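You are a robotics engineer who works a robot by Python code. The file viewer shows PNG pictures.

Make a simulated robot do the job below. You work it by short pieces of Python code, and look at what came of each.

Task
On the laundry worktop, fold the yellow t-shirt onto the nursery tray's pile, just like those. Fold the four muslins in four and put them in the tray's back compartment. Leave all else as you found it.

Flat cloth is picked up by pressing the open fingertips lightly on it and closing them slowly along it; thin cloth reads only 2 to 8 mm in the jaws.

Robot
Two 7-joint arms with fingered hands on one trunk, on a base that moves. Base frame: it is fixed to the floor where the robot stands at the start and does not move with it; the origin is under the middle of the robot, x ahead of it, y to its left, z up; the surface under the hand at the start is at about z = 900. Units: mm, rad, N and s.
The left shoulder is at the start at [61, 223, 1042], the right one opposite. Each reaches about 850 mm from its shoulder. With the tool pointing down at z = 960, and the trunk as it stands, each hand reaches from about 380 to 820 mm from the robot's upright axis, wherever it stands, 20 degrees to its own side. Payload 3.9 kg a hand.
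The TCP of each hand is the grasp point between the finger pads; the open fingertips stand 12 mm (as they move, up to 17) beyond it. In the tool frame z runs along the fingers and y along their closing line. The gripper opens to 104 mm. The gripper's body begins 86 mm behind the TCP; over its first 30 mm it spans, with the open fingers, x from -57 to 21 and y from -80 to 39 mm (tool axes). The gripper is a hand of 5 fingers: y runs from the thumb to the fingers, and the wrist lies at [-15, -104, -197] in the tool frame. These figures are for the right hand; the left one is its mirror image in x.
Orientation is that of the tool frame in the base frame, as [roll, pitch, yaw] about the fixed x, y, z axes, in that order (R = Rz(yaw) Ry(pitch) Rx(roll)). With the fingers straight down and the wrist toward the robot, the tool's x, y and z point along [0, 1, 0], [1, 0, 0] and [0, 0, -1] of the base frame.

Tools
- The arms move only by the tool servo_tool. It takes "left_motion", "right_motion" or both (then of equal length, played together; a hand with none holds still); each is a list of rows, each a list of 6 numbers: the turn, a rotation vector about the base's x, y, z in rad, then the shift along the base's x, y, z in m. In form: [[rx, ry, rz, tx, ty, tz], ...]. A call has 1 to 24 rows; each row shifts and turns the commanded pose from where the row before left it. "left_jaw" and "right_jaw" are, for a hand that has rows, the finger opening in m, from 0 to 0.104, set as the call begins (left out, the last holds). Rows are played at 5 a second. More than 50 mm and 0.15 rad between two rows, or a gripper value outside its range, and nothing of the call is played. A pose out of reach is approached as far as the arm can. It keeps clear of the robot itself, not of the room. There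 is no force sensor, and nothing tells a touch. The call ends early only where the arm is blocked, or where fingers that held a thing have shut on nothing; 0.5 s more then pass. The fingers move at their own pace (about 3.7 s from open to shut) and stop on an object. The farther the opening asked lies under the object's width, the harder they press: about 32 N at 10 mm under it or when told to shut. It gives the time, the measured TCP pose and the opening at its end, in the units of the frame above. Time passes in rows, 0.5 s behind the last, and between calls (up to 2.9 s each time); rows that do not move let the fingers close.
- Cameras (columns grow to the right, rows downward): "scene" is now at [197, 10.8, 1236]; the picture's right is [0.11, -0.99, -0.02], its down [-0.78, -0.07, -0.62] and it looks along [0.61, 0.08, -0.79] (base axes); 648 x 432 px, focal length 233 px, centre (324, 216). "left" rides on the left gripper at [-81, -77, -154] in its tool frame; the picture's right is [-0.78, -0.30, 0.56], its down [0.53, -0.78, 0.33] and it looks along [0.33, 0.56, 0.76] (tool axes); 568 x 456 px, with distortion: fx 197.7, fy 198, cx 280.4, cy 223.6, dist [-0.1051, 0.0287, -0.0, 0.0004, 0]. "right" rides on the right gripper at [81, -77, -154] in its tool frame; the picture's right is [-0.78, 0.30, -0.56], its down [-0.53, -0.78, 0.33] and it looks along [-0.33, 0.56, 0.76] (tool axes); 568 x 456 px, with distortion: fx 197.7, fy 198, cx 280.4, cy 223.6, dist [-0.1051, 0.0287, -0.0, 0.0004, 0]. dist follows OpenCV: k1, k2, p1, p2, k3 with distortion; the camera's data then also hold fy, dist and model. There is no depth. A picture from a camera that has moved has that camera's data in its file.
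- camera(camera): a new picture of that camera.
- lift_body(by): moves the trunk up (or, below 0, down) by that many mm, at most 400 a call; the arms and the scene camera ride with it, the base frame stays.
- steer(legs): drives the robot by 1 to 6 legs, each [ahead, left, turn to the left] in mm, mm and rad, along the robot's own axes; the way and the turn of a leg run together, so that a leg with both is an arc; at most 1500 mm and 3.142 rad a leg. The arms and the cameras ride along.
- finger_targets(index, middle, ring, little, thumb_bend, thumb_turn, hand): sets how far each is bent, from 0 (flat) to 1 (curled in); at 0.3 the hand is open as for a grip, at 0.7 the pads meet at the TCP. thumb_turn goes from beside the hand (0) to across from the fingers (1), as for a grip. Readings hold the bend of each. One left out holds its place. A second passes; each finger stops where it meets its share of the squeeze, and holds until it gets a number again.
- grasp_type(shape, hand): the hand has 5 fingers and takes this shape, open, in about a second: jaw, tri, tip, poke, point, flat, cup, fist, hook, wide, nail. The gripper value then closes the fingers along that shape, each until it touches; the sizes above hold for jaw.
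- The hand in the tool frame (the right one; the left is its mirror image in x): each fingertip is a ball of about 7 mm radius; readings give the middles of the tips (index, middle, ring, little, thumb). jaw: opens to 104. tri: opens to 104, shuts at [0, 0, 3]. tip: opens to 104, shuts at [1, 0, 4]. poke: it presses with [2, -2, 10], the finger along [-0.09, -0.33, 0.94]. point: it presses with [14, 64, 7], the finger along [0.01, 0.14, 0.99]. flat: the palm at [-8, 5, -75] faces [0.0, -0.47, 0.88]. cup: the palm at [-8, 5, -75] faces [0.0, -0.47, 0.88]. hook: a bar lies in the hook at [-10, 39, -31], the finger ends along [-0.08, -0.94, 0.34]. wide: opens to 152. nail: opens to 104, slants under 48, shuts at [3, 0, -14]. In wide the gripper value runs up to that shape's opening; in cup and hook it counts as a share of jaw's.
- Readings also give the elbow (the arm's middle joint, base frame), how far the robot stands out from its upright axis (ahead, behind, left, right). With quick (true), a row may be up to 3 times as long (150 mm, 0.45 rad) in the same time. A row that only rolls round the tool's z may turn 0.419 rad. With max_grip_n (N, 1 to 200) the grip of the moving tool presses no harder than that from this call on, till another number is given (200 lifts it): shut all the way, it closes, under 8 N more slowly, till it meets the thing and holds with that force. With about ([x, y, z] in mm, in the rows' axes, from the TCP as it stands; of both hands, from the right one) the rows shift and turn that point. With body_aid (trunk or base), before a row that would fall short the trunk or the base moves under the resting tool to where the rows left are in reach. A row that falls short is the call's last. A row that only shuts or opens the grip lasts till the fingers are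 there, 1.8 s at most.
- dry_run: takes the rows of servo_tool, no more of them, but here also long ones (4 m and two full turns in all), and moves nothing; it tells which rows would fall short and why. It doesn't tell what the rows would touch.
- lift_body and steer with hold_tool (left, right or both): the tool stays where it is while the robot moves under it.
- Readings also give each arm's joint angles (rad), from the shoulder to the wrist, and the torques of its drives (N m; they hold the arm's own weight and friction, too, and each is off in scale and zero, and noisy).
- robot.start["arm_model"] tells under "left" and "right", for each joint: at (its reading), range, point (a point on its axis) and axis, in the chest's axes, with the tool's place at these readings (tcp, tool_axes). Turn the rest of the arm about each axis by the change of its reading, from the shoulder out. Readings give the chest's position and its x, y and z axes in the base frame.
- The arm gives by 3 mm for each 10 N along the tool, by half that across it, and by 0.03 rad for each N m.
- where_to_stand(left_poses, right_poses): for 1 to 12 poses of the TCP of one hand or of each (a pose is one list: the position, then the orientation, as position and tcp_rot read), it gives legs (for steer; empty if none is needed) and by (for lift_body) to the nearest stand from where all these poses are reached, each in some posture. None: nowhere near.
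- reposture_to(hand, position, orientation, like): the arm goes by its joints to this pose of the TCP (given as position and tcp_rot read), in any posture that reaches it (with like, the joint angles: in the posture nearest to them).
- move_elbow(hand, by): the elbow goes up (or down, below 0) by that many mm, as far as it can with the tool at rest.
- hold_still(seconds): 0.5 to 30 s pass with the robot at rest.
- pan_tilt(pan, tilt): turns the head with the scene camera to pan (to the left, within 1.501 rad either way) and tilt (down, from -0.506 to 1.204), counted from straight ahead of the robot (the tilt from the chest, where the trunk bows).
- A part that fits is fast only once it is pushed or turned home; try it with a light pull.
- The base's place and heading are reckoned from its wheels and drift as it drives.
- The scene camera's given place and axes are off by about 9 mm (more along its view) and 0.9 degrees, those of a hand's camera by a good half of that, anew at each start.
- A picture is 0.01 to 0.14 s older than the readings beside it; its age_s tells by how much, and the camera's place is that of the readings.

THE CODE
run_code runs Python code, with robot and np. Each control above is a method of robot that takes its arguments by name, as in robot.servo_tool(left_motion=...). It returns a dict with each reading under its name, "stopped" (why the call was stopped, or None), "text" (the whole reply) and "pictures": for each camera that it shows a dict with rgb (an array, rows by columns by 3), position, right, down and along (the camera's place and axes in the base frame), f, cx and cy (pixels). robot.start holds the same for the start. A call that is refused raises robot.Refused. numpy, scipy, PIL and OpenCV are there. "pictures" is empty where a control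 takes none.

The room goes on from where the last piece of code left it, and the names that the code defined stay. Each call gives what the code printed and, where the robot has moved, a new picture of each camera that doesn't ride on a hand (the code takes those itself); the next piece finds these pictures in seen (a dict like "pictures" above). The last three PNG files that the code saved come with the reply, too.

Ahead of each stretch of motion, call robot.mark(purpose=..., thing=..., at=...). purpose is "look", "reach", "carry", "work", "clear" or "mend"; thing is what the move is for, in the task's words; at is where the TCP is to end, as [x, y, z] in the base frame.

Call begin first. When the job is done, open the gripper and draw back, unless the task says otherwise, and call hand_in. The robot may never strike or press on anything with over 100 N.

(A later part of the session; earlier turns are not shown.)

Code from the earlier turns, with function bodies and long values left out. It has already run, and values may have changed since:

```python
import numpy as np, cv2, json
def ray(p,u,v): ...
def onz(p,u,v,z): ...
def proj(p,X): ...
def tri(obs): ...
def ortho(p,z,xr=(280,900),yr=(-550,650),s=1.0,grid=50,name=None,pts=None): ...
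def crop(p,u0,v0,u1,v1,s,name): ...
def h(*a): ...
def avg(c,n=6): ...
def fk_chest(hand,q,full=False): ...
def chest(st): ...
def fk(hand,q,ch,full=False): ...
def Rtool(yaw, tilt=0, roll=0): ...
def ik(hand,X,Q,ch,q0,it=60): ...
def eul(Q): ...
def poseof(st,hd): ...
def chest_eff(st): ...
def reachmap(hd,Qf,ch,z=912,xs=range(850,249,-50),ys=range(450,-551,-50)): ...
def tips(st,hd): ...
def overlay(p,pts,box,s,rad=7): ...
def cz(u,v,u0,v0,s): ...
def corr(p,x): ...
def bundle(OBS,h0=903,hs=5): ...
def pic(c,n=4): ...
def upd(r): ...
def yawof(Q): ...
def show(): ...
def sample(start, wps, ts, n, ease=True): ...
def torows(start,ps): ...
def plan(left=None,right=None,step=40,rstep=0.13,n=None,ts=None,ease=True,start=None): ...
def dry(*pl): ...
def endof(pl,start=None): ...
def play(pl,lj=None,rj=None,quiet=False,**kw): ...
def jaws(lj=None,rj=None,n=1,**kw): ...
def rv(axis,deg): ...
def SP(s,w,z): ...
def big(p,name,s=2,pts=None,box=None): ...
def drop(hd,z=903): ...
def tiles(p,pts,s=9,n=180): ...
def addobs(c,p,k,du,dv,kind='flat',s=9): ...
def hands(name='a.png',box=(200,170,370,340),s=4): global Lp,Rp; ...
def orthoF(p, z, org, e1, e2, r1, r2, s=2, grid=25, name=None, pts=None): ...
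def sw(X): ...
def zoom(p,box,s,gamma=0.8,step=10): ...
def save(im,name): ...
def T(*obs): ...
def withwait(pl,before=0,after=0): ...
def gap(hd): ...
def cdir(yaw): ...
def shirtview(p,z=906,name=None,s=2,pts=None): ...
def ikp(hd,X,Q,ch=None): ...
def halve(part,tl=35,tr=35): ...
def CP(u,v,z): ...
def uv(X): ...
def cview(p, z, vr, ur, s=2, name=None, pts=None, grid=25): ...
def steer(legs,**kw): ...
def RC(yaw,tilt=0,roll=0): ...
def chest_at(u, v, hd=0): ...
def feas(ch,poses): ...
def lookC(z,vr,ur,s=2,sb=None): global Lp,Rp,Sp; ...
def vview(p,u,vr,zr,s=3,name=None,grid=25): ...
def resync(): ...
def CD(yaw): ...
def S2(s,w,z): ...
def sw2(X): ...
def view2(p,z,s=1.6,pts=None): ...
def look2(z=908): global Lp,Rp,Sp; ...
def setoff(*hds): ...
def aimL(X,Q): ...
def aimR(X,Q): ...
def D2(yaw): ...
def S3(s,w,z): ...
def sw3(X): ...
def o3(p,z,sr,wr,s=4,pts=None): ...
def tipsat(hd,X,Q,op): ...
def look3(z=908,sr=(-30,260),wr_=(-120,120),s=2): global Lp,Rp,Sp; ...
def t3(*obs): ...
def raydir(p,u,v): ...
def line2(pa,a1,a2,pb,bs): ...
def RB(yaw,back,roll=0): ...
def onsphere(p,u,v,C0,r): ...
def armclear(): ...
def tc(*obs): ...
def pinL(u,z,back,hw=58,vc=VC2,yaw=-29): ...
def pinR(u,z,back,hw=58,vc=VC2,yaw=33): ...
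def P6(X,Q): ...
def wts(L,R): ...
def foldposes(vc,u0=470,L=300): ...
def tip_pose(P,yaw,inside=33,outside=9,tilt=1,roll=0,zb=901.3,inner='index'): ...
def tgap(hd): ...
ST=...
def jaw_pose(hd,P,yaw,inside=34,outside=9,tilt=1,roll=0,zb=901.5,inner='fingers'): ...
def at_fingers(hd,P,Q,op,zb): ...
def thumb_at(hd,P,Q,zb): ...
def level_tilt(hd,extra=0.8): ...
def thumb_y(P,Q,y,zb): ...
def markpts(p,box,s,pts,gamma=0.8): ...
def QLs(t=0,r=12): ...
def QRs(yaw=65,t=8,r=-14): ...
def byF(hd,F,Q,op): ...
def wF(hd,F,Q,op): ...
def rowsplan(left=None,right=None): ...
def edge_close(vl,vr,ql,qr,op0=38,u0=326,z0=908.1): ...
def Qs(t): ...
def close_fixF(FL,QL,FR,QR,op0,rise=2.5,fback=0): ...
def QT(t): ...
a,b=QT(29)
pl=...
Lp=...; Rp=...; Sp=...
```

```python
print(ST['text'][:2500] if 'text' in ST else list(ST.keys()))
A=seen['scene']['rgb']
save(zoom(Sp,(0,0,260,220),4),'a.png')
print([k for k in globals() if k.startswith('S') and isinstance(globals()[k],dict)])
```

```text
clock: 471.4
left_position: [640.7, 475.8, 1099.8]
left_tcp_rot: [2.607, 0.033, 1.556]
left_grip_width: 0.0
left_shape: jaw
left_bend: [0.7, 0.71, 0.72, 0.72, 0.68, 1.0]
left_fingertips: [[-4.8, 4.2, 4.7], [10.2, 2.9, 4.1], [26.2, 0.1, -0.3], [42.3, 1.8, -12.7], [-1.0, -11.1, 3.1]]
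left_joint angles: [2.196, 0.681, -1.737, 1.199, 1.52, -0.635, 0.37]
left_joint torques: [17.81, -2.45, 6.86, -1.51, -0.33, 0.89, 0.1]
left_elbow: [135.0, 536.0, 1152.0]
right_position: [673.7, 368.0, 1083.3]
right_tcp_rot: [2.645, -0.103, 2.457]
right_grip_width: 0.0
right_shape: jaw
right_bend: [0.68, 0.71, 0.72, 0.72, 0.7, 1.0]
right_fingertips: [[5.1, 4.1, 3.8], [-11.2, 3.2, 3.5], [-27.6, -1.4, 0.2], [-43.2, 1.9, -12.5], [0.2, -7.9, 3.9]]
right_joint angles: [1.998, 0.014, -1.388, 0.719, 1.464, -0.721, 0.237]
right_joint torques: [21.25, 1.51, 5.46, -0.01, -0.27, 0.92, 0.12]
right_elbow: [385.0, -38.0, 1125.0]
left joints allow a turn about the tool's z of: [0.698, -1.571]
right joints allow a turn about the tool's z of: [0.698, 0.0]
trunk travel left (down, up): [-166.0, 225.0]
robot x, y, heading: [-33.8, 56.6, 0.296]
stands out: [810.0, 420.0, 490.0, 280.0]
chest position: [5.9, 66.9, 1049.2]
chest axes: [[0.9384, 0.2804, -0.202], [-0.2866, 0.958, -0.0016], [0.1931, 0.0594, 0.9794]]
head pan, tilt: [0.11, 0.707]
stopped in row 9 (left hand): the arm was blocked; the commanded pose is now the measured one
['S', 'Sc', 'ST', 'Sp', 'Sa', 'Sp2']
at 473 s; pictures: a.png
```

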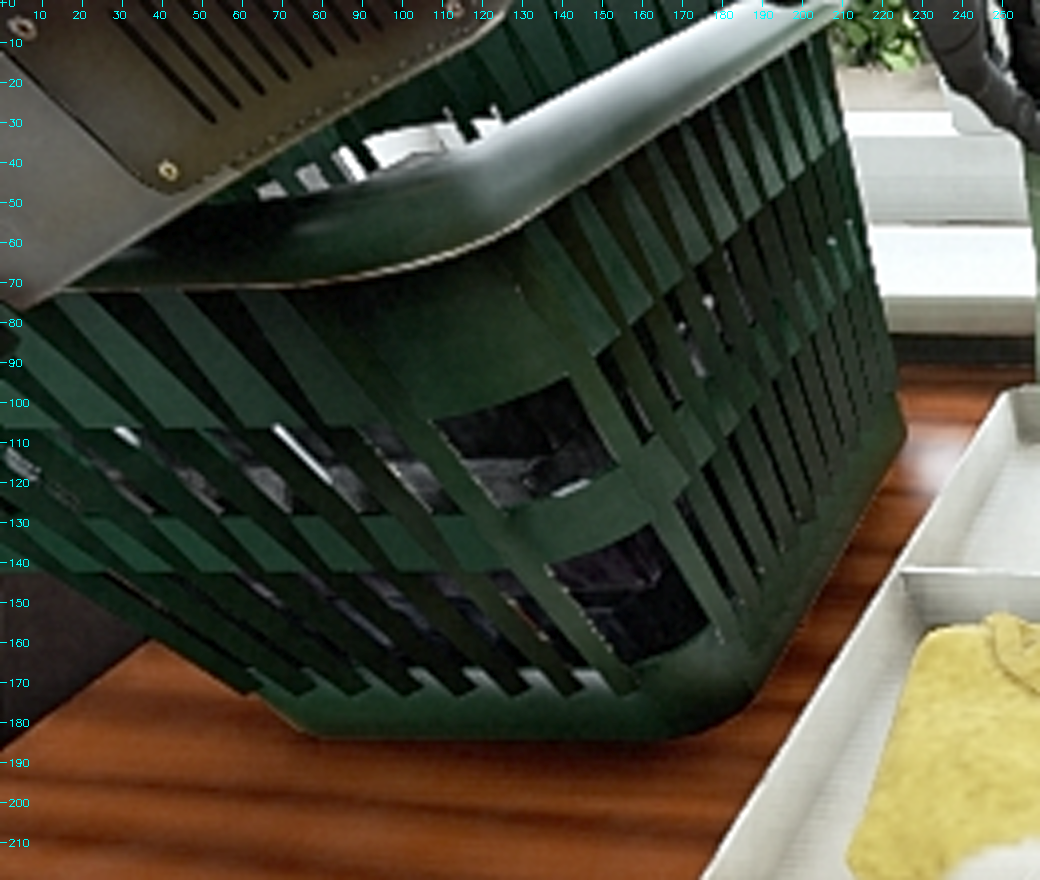

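```python
robot.mark(purpose='mend',thing='green muslin',at=CP(750,195,1078).tolist())
r=robot.move_elbow(hand='left',by=70);upd(r);show();print(r['stopped'],armclear())
def QT(t): return RC(-4,t,0),RC(42,t,10)
a,b=QT(29)
pl=plan(left=[aimL(CP(750,250,1095),a),aimL(CP(752,247,1078),a)],right=[aimR(CP(751,140,1085),b),aimR(CP(752,137,1078),b)],n=5)
if dry(pl):
    play(pl);setoff()
    print(gap('left'),gap('right'),armclear(),uv(poseof(ST,'left')[0]),uv(poseof(ST,'right')[0]))
    Sp=pic('scene');Lp=pic('left');Rp=pic('right')
    save(np.hstack([zoom(Lp,(200,130,480,380),3,step=20),zoom(Rp,(90,130,370,380),3,step=20)]),'b.png')
    save(zoom(Sp,(180,0,400,170),5),'a.png')
```

```text
left pos [ 639.6  475.2 1101.1] err [-1.1 -0.6  1.3] rot err [ 0.2 -0.1 -0.1] yaw 0 w 0.0 tipz [1092.3 1091.7 1093.6 1104.7 1085.8] q [ 2.51  0.54 -2.38  1.2   2.12 -0.33  0.2 ]
right pos [ 672.5  368.1 1083.1] err [-1.2  0.1 -0.2] rot err [ 0.  -0.2  0. ] yaw 48 w 0.0 tipz [1075.2 1073.5 1072.5 1083.6 1068.9] q [ 2.    0.02 -1.39  0.73  1.46 -0.72  0.25]
clock 474.1 stopped None
None (array([ 572.,  348., 1217.]), array([ 257.,  442., 1229.]), 92)
DRY 5 rows: every row is in reach
left pos [ 649.9  448.7 1080. ] err [-1.  -1.7  2. ] rot err [0.1 0.3 0.2] yaw 13 w 0.0 tipz [1070.9 1070.8 1073.4 1085.1 1065. ] q [ 2.58  0.35 -2.54  1.28  1.48 -0.4   1.11]
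right pos [ 680.2  343.8 1077.6] err [-1.9 -1.1 -0.4] rot err [ 0.1 -0.3  0.1] yaw 53 w 0.0 tipz [1070.2 1067.2 1065.1 1074.9 1063.5] q [ 1.96  0.07 -1.34  0.66  1.77 -0.73 -0.1 ]
clock 476.5 stopped None
OFF {'left': array([ 1. ,  1.7, -2. ]), 'right': array([1.9, 1.1, 0.4])}
[15.3 14. ] [12.3 11.4] (array([ 566.,  273., 1203.]), array([ 262.,  387., 1260.]), 133) [ 751.  246. 1080.] [ 750.  136. 1078.]
at 477 s; pictures: scene, b.png, a.png
```

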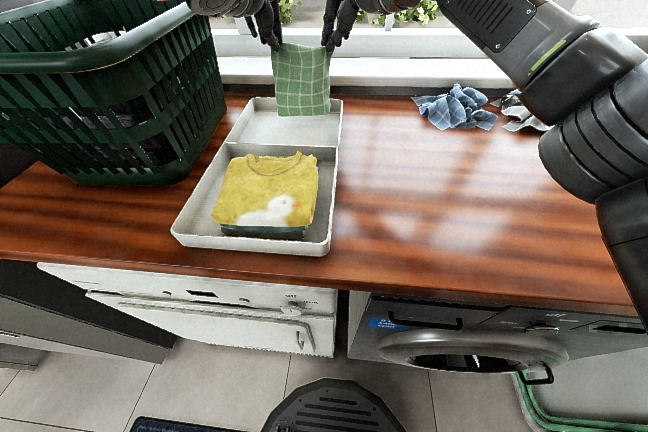

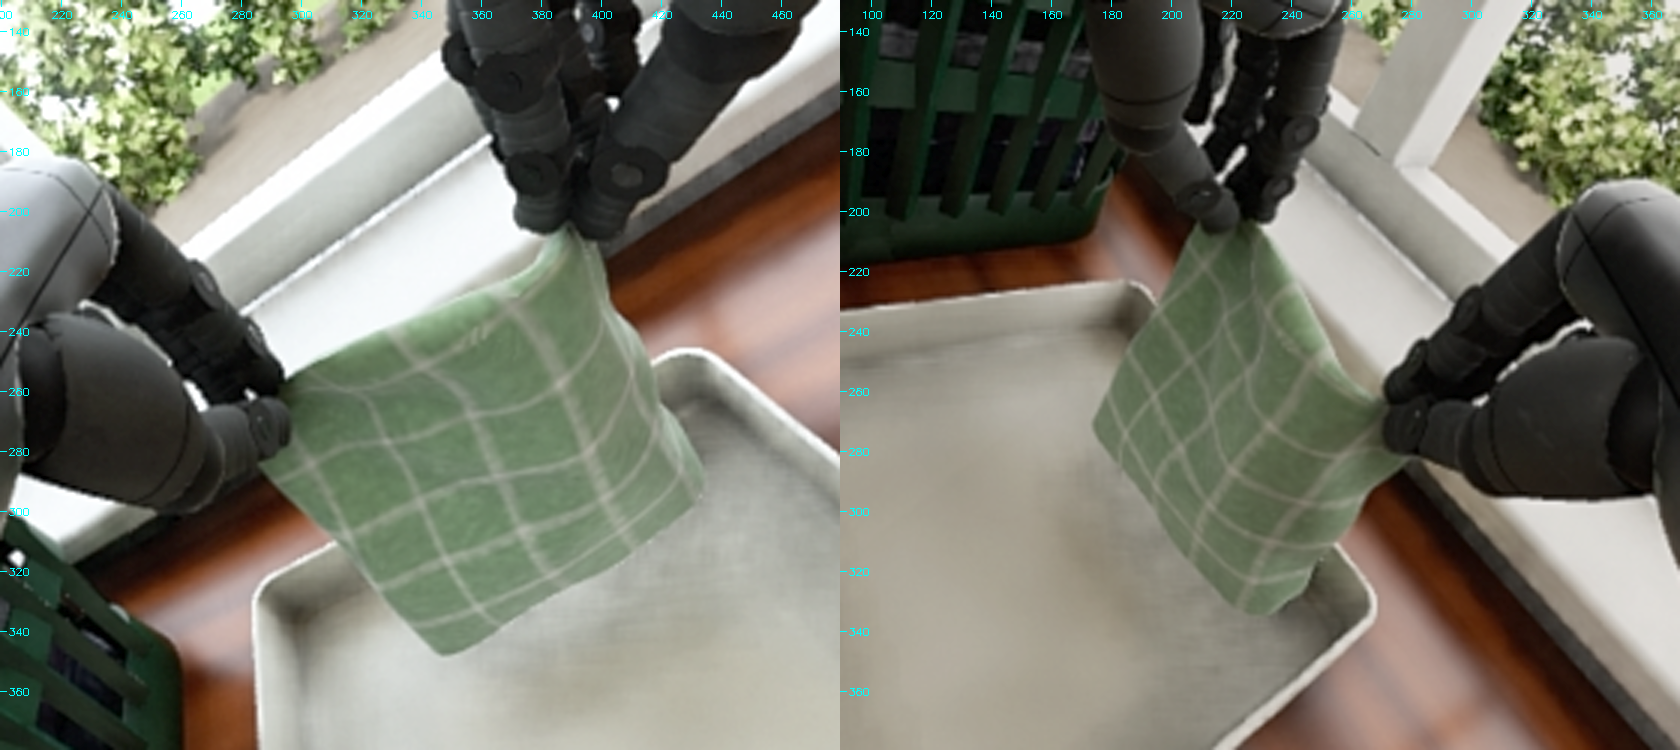

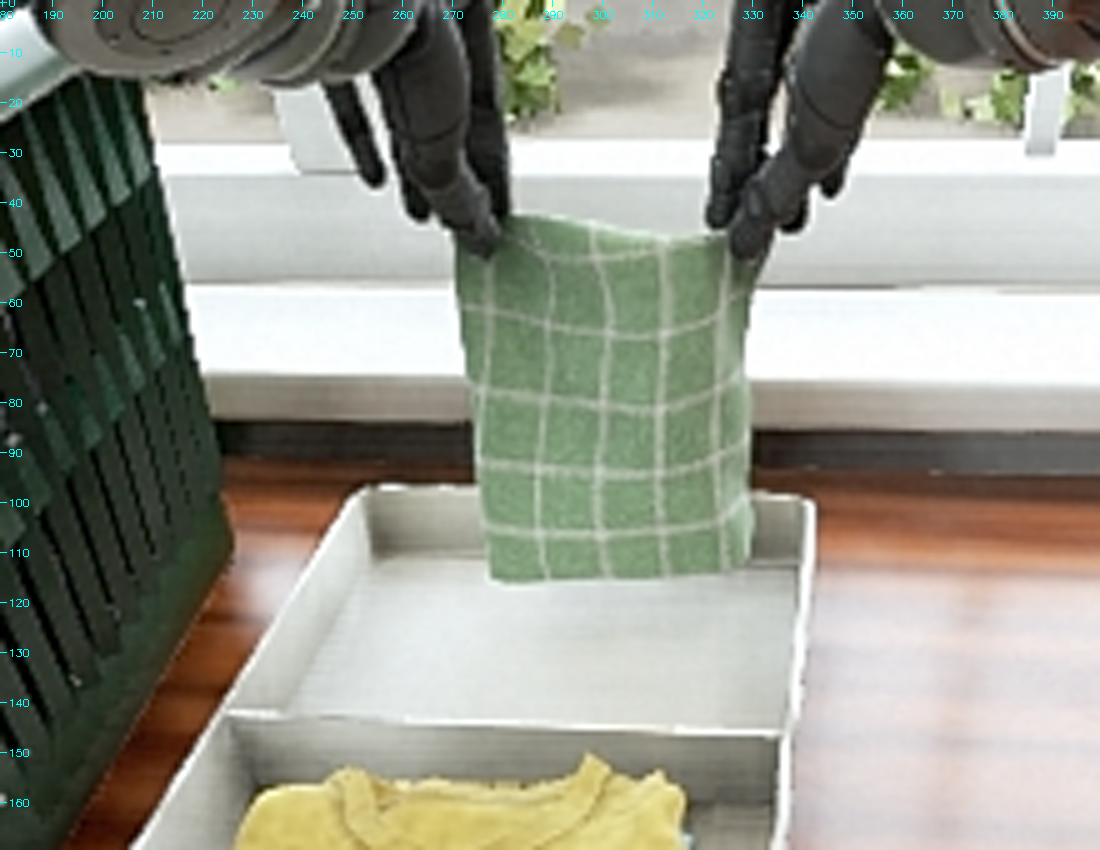

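```python
def QT(t,f=0): return RC(-4-4*f,t,0),RC(42-3*f,t,10-2*f)
Lw=[];Rw=[]
for u,v,z,t,f in [(765,255,1072,32,0),(750,256,1050,32,0),(718,257,1024,30,.2),(680,258,990,25,.6)]:
    a,b=QT(t,f);Lw.append(aimL(CP(u,v,z),a));Rw.append(aimR(CP(u-1,v-110,z),b))
pl=plan(left=Lw,right=Rw,step=18)
if dry(pl):
    robot.mark(purpose='carry',thing='green muslin',at=CP(638,203,945).tolist())
    play(pl)
    print(gap('left'),gap('right'),armclear(),uv(poseof(ST,'left')[0]),uv(poseof(ST,'right')[0]))
    Sp=pic('scene');Lp=pic('left');Rp=pic('right')
    save(np.hstack([zoom(Lp,(160,110,440,360),3,step=20),zoom(Rp,(130,110,410,360),3,step=20)]),'b.png')
    save(zoom(Sp,(180,0,400,170),5),'a.png')
```

```text
DRY 10 rows: every row is in reach
left pos [579.6 440.2 989.7] err [-0.1 -2.   1.7] rot err [ 0.  -0.1 -0. ] yaw 10 w 0.0 tipz [980.2 980.2 983.  995.  975.2] q [ 2.33  0.74 -2.1   1.68  0.95 -0.72  1.25]
right pos [608.6 334.2 990.9] err [-2.3 -1.7  0.5] rot err [ 0.6 -0.2 -0.1] yaw 52 w 0.0 tipz [983.1 980.4 978.8 989.1 977.1] q [ 2.3   0.16 -2.24  1.26  2.14 -0.18  0.32]
clock 481.3 stopped None
[15.3 14. ] [12.3 11.4] (array([ 506.,  292., 1124.]), array([ 257.,  492., 1172.]), 84) [681. 257. 990.] [678. 148. 991.]
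at 481 s; pictures: scene, b.png, a.png
```

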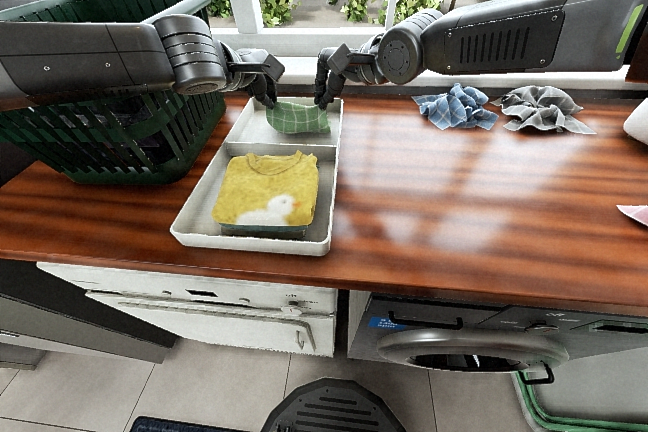

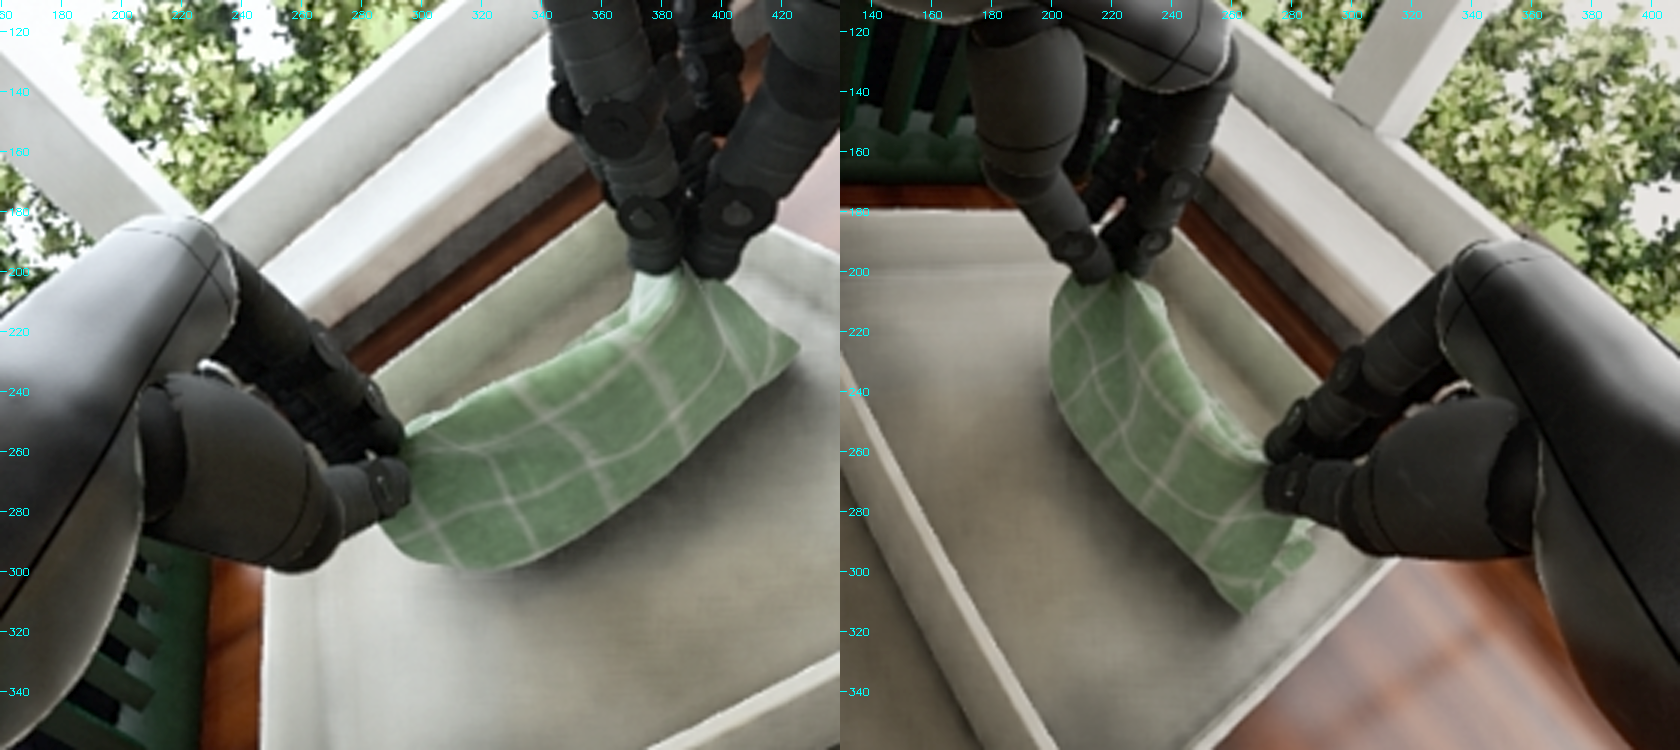

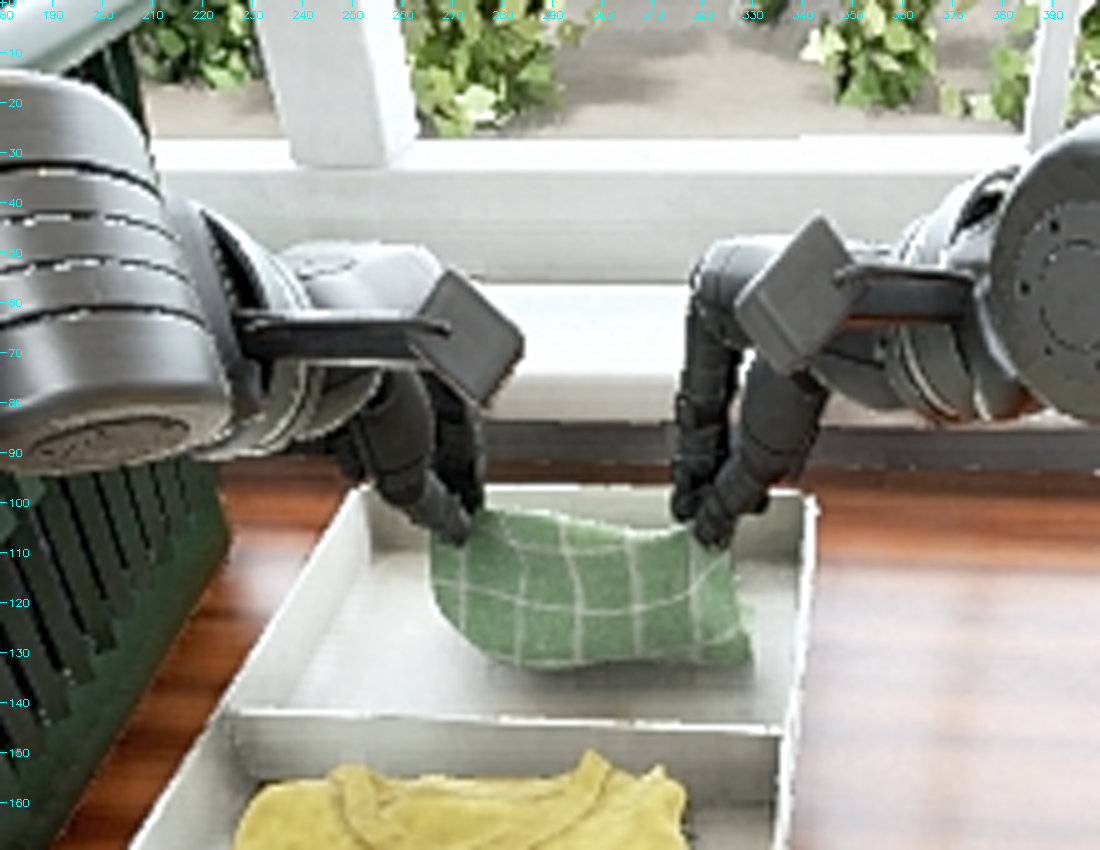

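```python
Lw=[];Rw=[]
for u,v,z,t,f in [(655,257,968,20,.5),(637,257,944,13,.5)]:
    a,b=QT(t,f);Lw.append(aimL(CP(u,v,z),a));Rw.append(aimR(CP(u+2,v-110,z),b))
pl=plan(left=Lw,right=Rw,step=18)
if dry(pl):
    play(pl)
    print(gap('left'),gap('right'),armclear(),uv(poseof(ST,'left')[0]),uv(poseof(ST,'right')[0]))
    for hd in ('left','right'): print([uv(x) for x in tips(ST,hd)])
    Sp=pic('scene');Lp=pic('left');Rp=pic('right')
    save(np.hstack([zoom(Lp,(160,110,440,360),3,step=20),zoom(Rp,(130,110,410,360),3,step=20)]),'b.png')
    save(zoom(Sp,(180,0,400,170),5),'a.png')
```

```text
DRY 5 rows: every row is in reach
left pos [538.1 427.4 943.2] err [-0.7 -1.6  1.2] rot err [ 0.  -0.1 -0. ] yaw 10 w 0.0 tipz [932.6 932.9 936.5 949.  930.7] q [ 2.35  0.73 -2.17  1.74  1.16 -0.78  1.15]
right pos [569.8 322.1 943.6] err [-3.1 -1.5 -0.8] rot err [ 0.3 -0.3 -0. ] yaw 55 w 0.0 tipz [934.7 932.2 931.8 942.3 931.3] q [ 2.25  0.17 -2.16  1.3   2.07 -0.39  0.35]
clock 482.8 stopped None
[15.3 14. ] [10.7  9.8] (array([ 494.,  287., 1112.]), array([ 254.,  491., 1179.]), 93) [637. 257. 943.] [638. 147. 944.]
[array([642., 252., 940.]), array([642., 267., 940.]), array([640., 283., 944.]), array([641., 299., 956.]), array([627., 257., 938.])]
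[array([638., 154., 942.]), array([648., 141., 939.]), array([654., 125., 939.]), array([666., 112., 949.]), array([633., 144., 938.])]
at 483 s; pictures: scene, b.png, a.png
```

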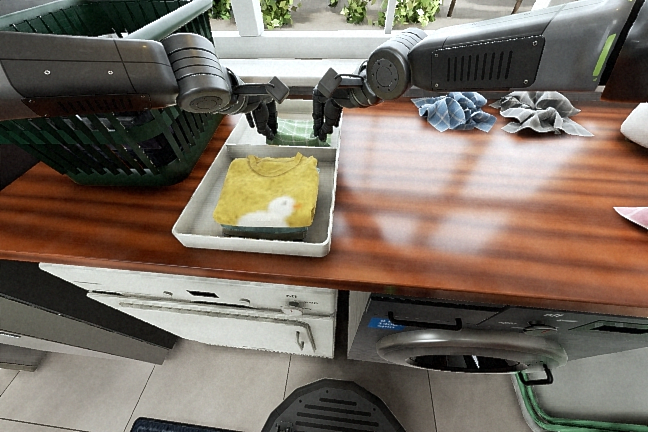

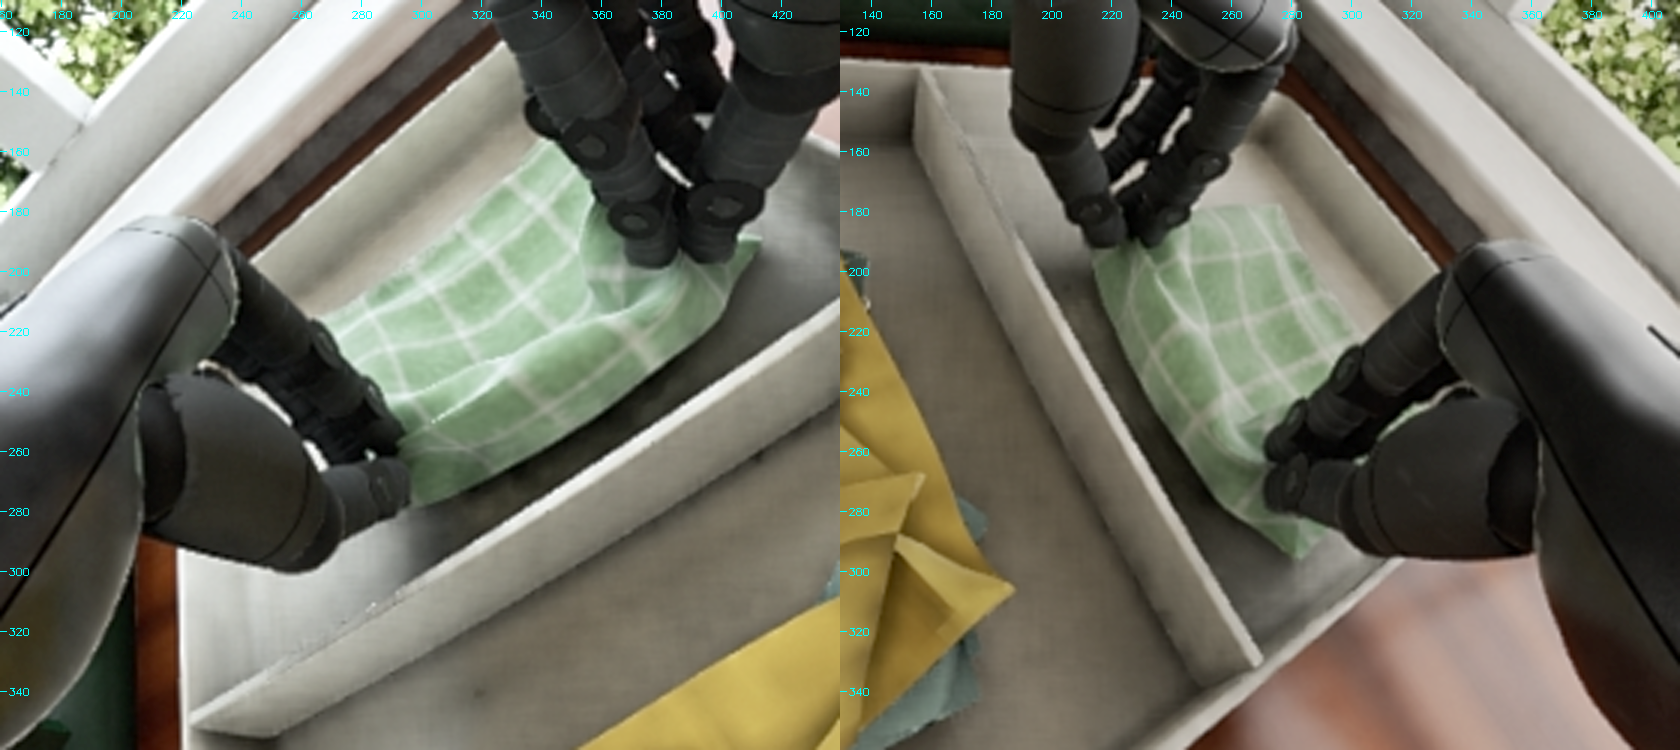

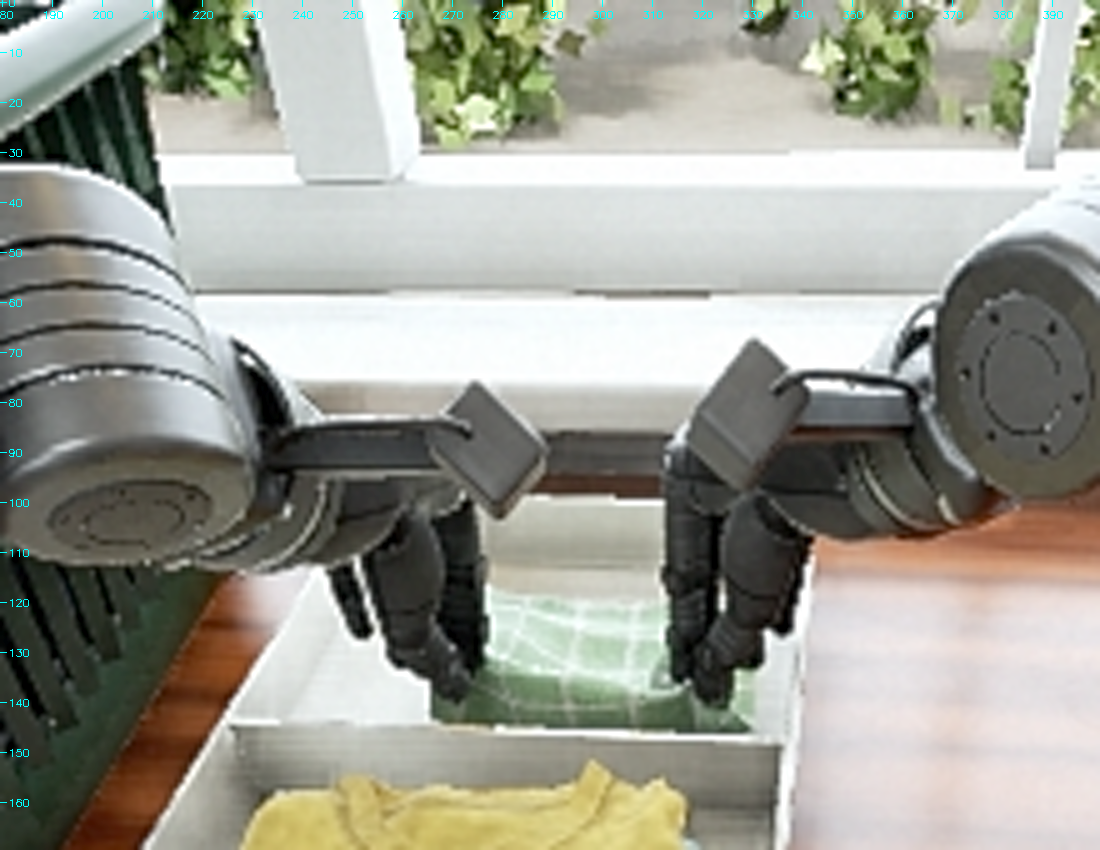

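```python
Lw=[];Rw=[]
for u,v,z,t,f in [(637,257,944,13,.5),(636,257,944,13,.5),(635,257,945,13,.5),(634,257,949,13,.5),(634,256,962,13,.5),(636,252,990,14,.5),(640,244,1025,15,.5),(642,238,1045,15,.5)]:
    a,b=QT(t,f);Lw.append(aimL(CP(u,v,z),a));Rw.append(aimR(CP(u+2,v-110-(z-944)*0.3,z),b))
pl=rowsplan(Lw,Rw)
if dry(pl):
    robot.mark(purpose='clear',thing='green muslin',at=CP(642,170,1045).tolist())
    play(pl,lj=20,rj=20)
    print(gap('left'),gap('right'),armclear())
    Sp=pic('scene');Lp=pic('left');Rp=pic('right')
    save(np.hstack([zoom(Lp,(160,110,440,360),3,step=20),zoom(Rp,(130,110,410,360),3,step=20)]),'b.png')
    save(np.hstack([cview(Lp,912,(90,360),(580,820),s=3),cview(Rp,912,(90,360),(580,820),s=3)]),'a.png')
```

```text
DRY 8 rows: every row is in reach
left pos [ 548.5  410.5 1044. ] err [-0.4 -1.7  1. ] rot err [ 0.3 -0.  -0.1] yaw 10 w 20.4 tipz [1037.  1037.1 1041.2 1054.2 1028.8] q [ 2.48  0.67 -2.06  1.63  1.39 -0.9   0.97]
right pos [ 589.5  275.8 1045.4] err [-2.2 -1.9  0. ] rot err [ 0.3 -0.3 -0.2] yaw 54 w 20.8 tipz [1040.4 1038.  1038.4 1048.1 1030.9] q [ 2.35  0.31 -2.02  1.27  2.17 -0.6   0.19]
clock 486.2 stopped None
[34.6 35.6] [36.  35.5] (array([ 493.,  268., 1207.]), array([ 246.,  474., 1212.]), 131)
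at 486 s; pictures: scene, b.png, a.png
```

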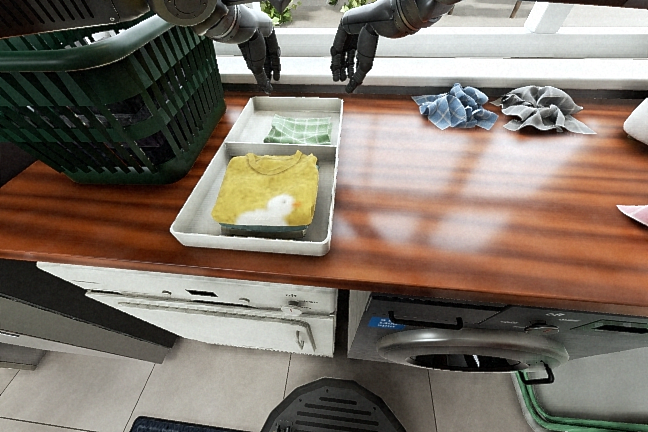

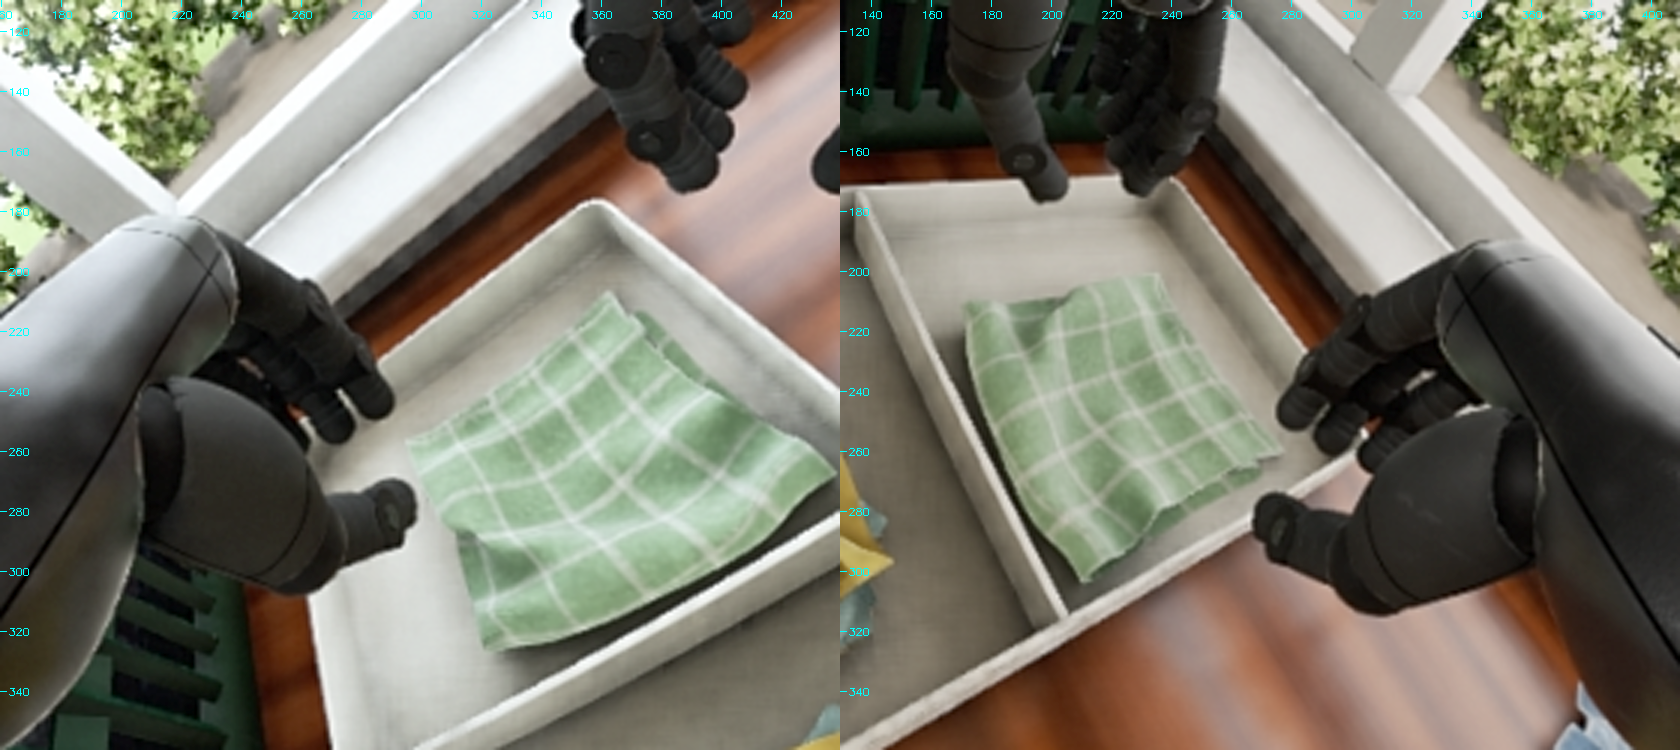

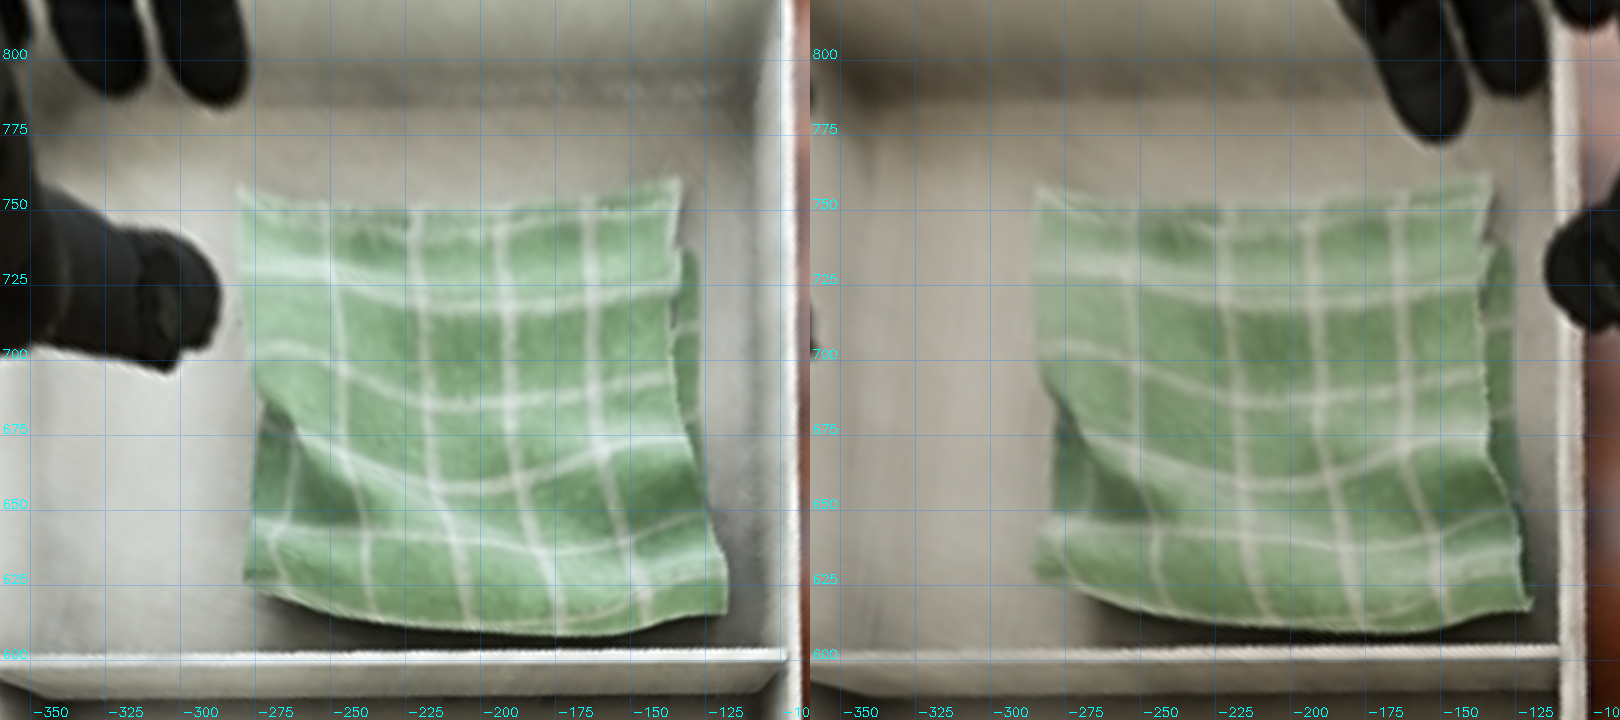

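```python
Sp=pic('scene',10);Lp=pic('left',8);Rp=pic('right',8)
save(np.hstack([zoom(Lp,(0,0,568,456),1.5,step=50),zoom(Rp,(0,0,568,456),1.5,step=50)]),'b.png')
save(zoom(Sp,(400,70,610,145),8),'a.png')
save(np.hstack([cview(Sp,905,(-350,-60),(640,920),s=2),cview(Lp,905,(-350,-60),(640,920),s=2),cview(Rp,905,(-350,-60),(640,920),s=2)]),'c.png')
S_a,L_a,R_a=Sp,Lp,Rp
```

```text
at 486 s; pictures: b.png, a.png, c.png
```

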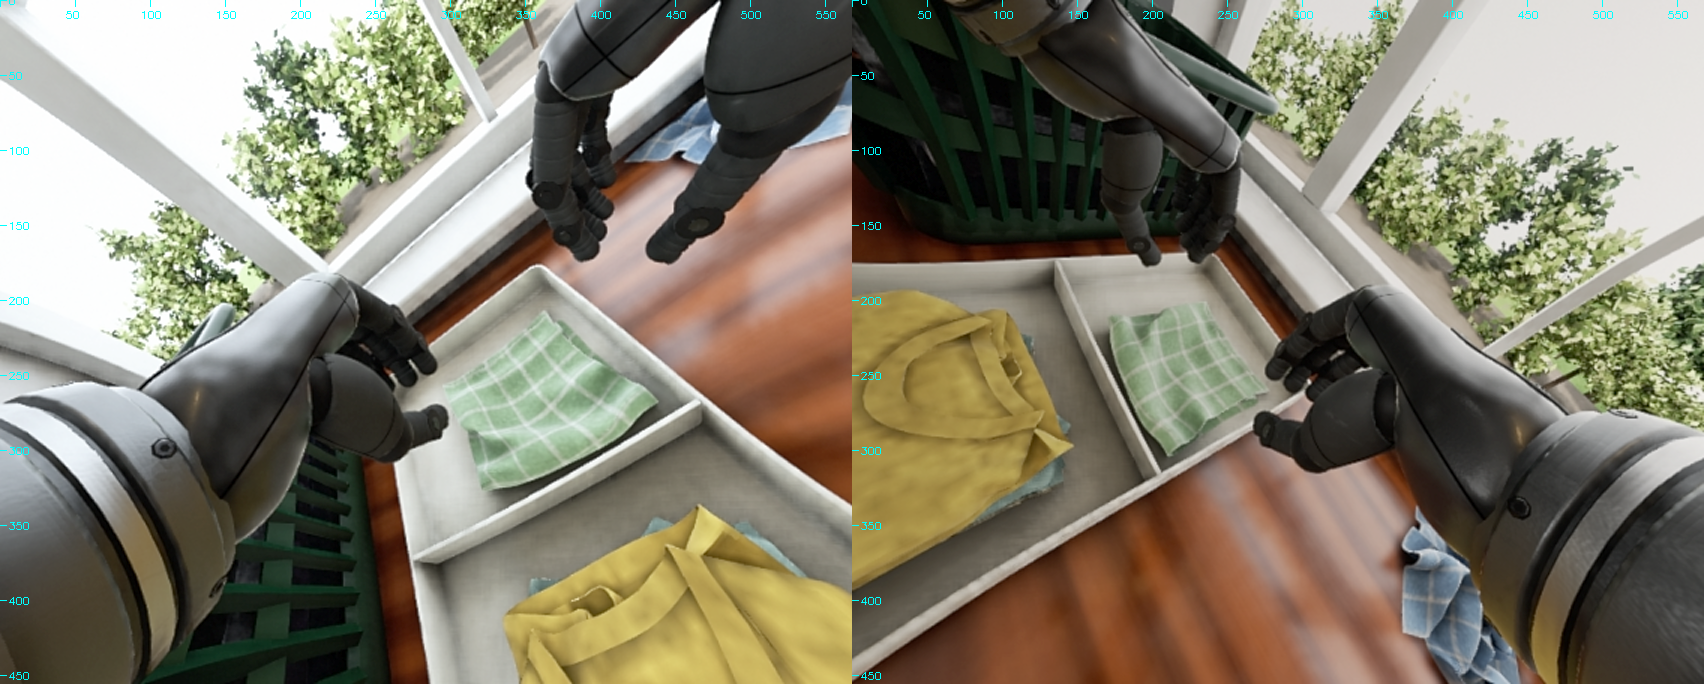

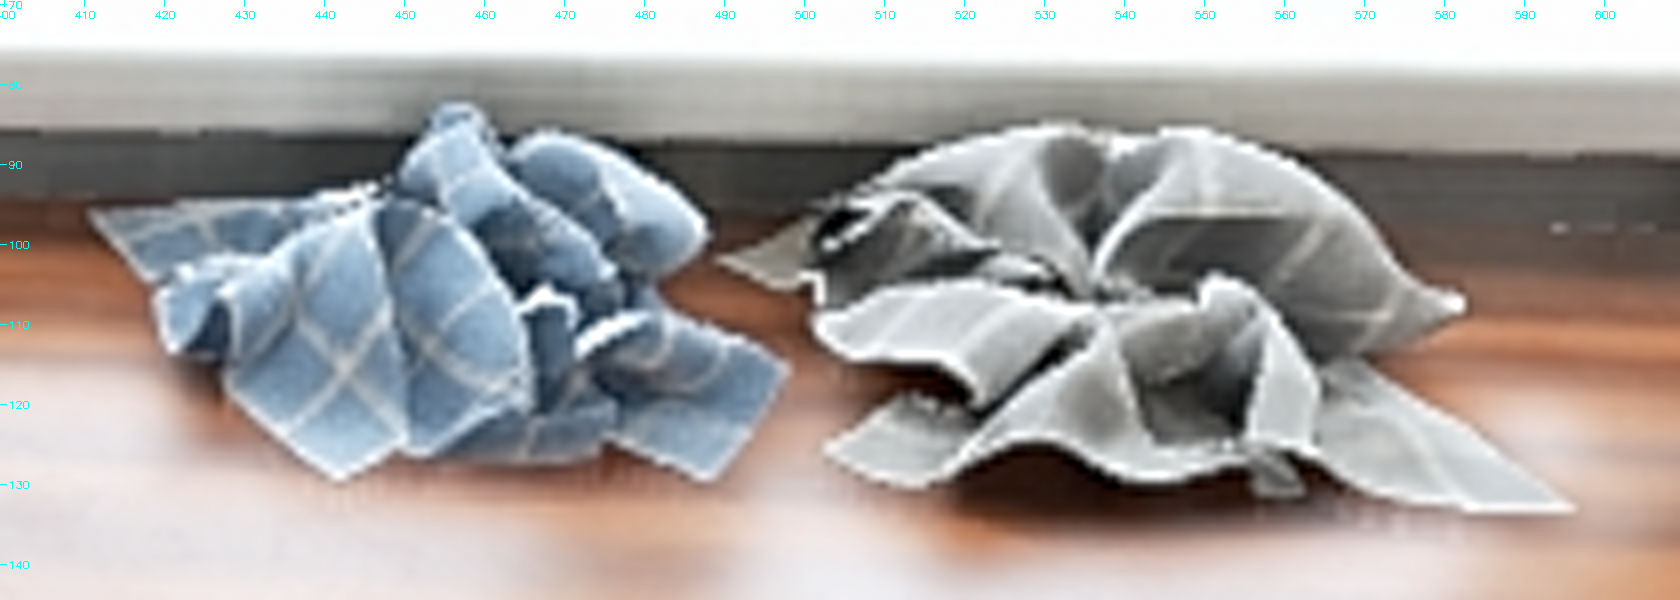

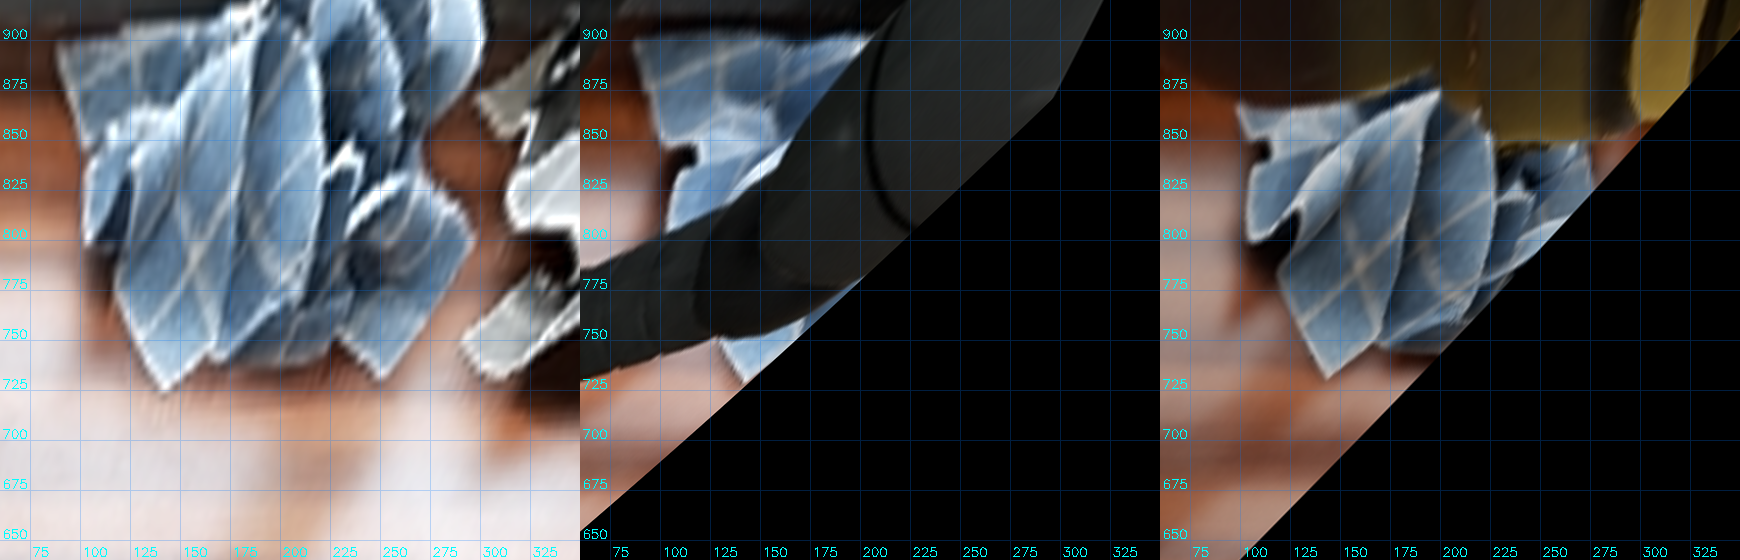

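```python
robot.mark(purpose='reach',thing='blue muslin',at=CP(735,-197,915).tolist())
steer([[-2,-258,-0.008]]);setoff()
print(uv(np.r_[ST['robot x, y, heading'][:2],0]),uv(poseof(ST,'left')[0]),uv(poseof(ST,'right')[0]))
Sp=pic('scene',8);Lp=pic('left',8);Rp=pic('right',8)
save(np.hstack([zoom(Lp,(0,0,568,456),1.5,step=50),zoom(Rp,(0,0,568,456),1.5,step=50)]),'b.png')
save(zoom(Sp,(290,65,500,145),8),'a.png')
save(np.hstack([cview(Sp,905,(-350,-60),(640,920),s=2),cview(Lp,905,(-350,-60),(640,920),s=2),cview(Rp,905,(-350,-60),(640,920),s=2)]),'c.png')
S_b,L_b,R_b=Sp,Lp,Rp
```

```text
base [-33.9    56.6     0.296] -> [  31.7   -193.9      0.284] None
left pos [ 622.2  157.1 1044.5] err [3.4 2.4 1.5] rot err [ 0.4 -0.   0.1] yaw 10 w 20.4 tipz [1037.5 1037.6 1041.7 1054.8 1029.3] q [ 2.48  0.67 -2.06  1.63  1.39 -0.9   0.97]
right pos [ 662.2   22.2 1045.5] err [2.3 2.5 0.1] rot err [ 0.3 -0.4  0.1] yaw 54 w 20.8 tipz [1040.6 1038.1 1038.5 1048.3 1031. ] q [ 2.35  0.31 -2.02  1.27  2.17 -0.6   0.19]
clock 488.5 stopped None
OFF {'left': array([-3.4, -2.4, -1.5]), 'right': array([-2.3, -2.5, -0.1])}
[ -25. -195.    0.] [ 641.  -26. 1044.] [ 641. -167. 1046.]
at 489 s; pictures: scene, b.png, a.png, c.png
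```

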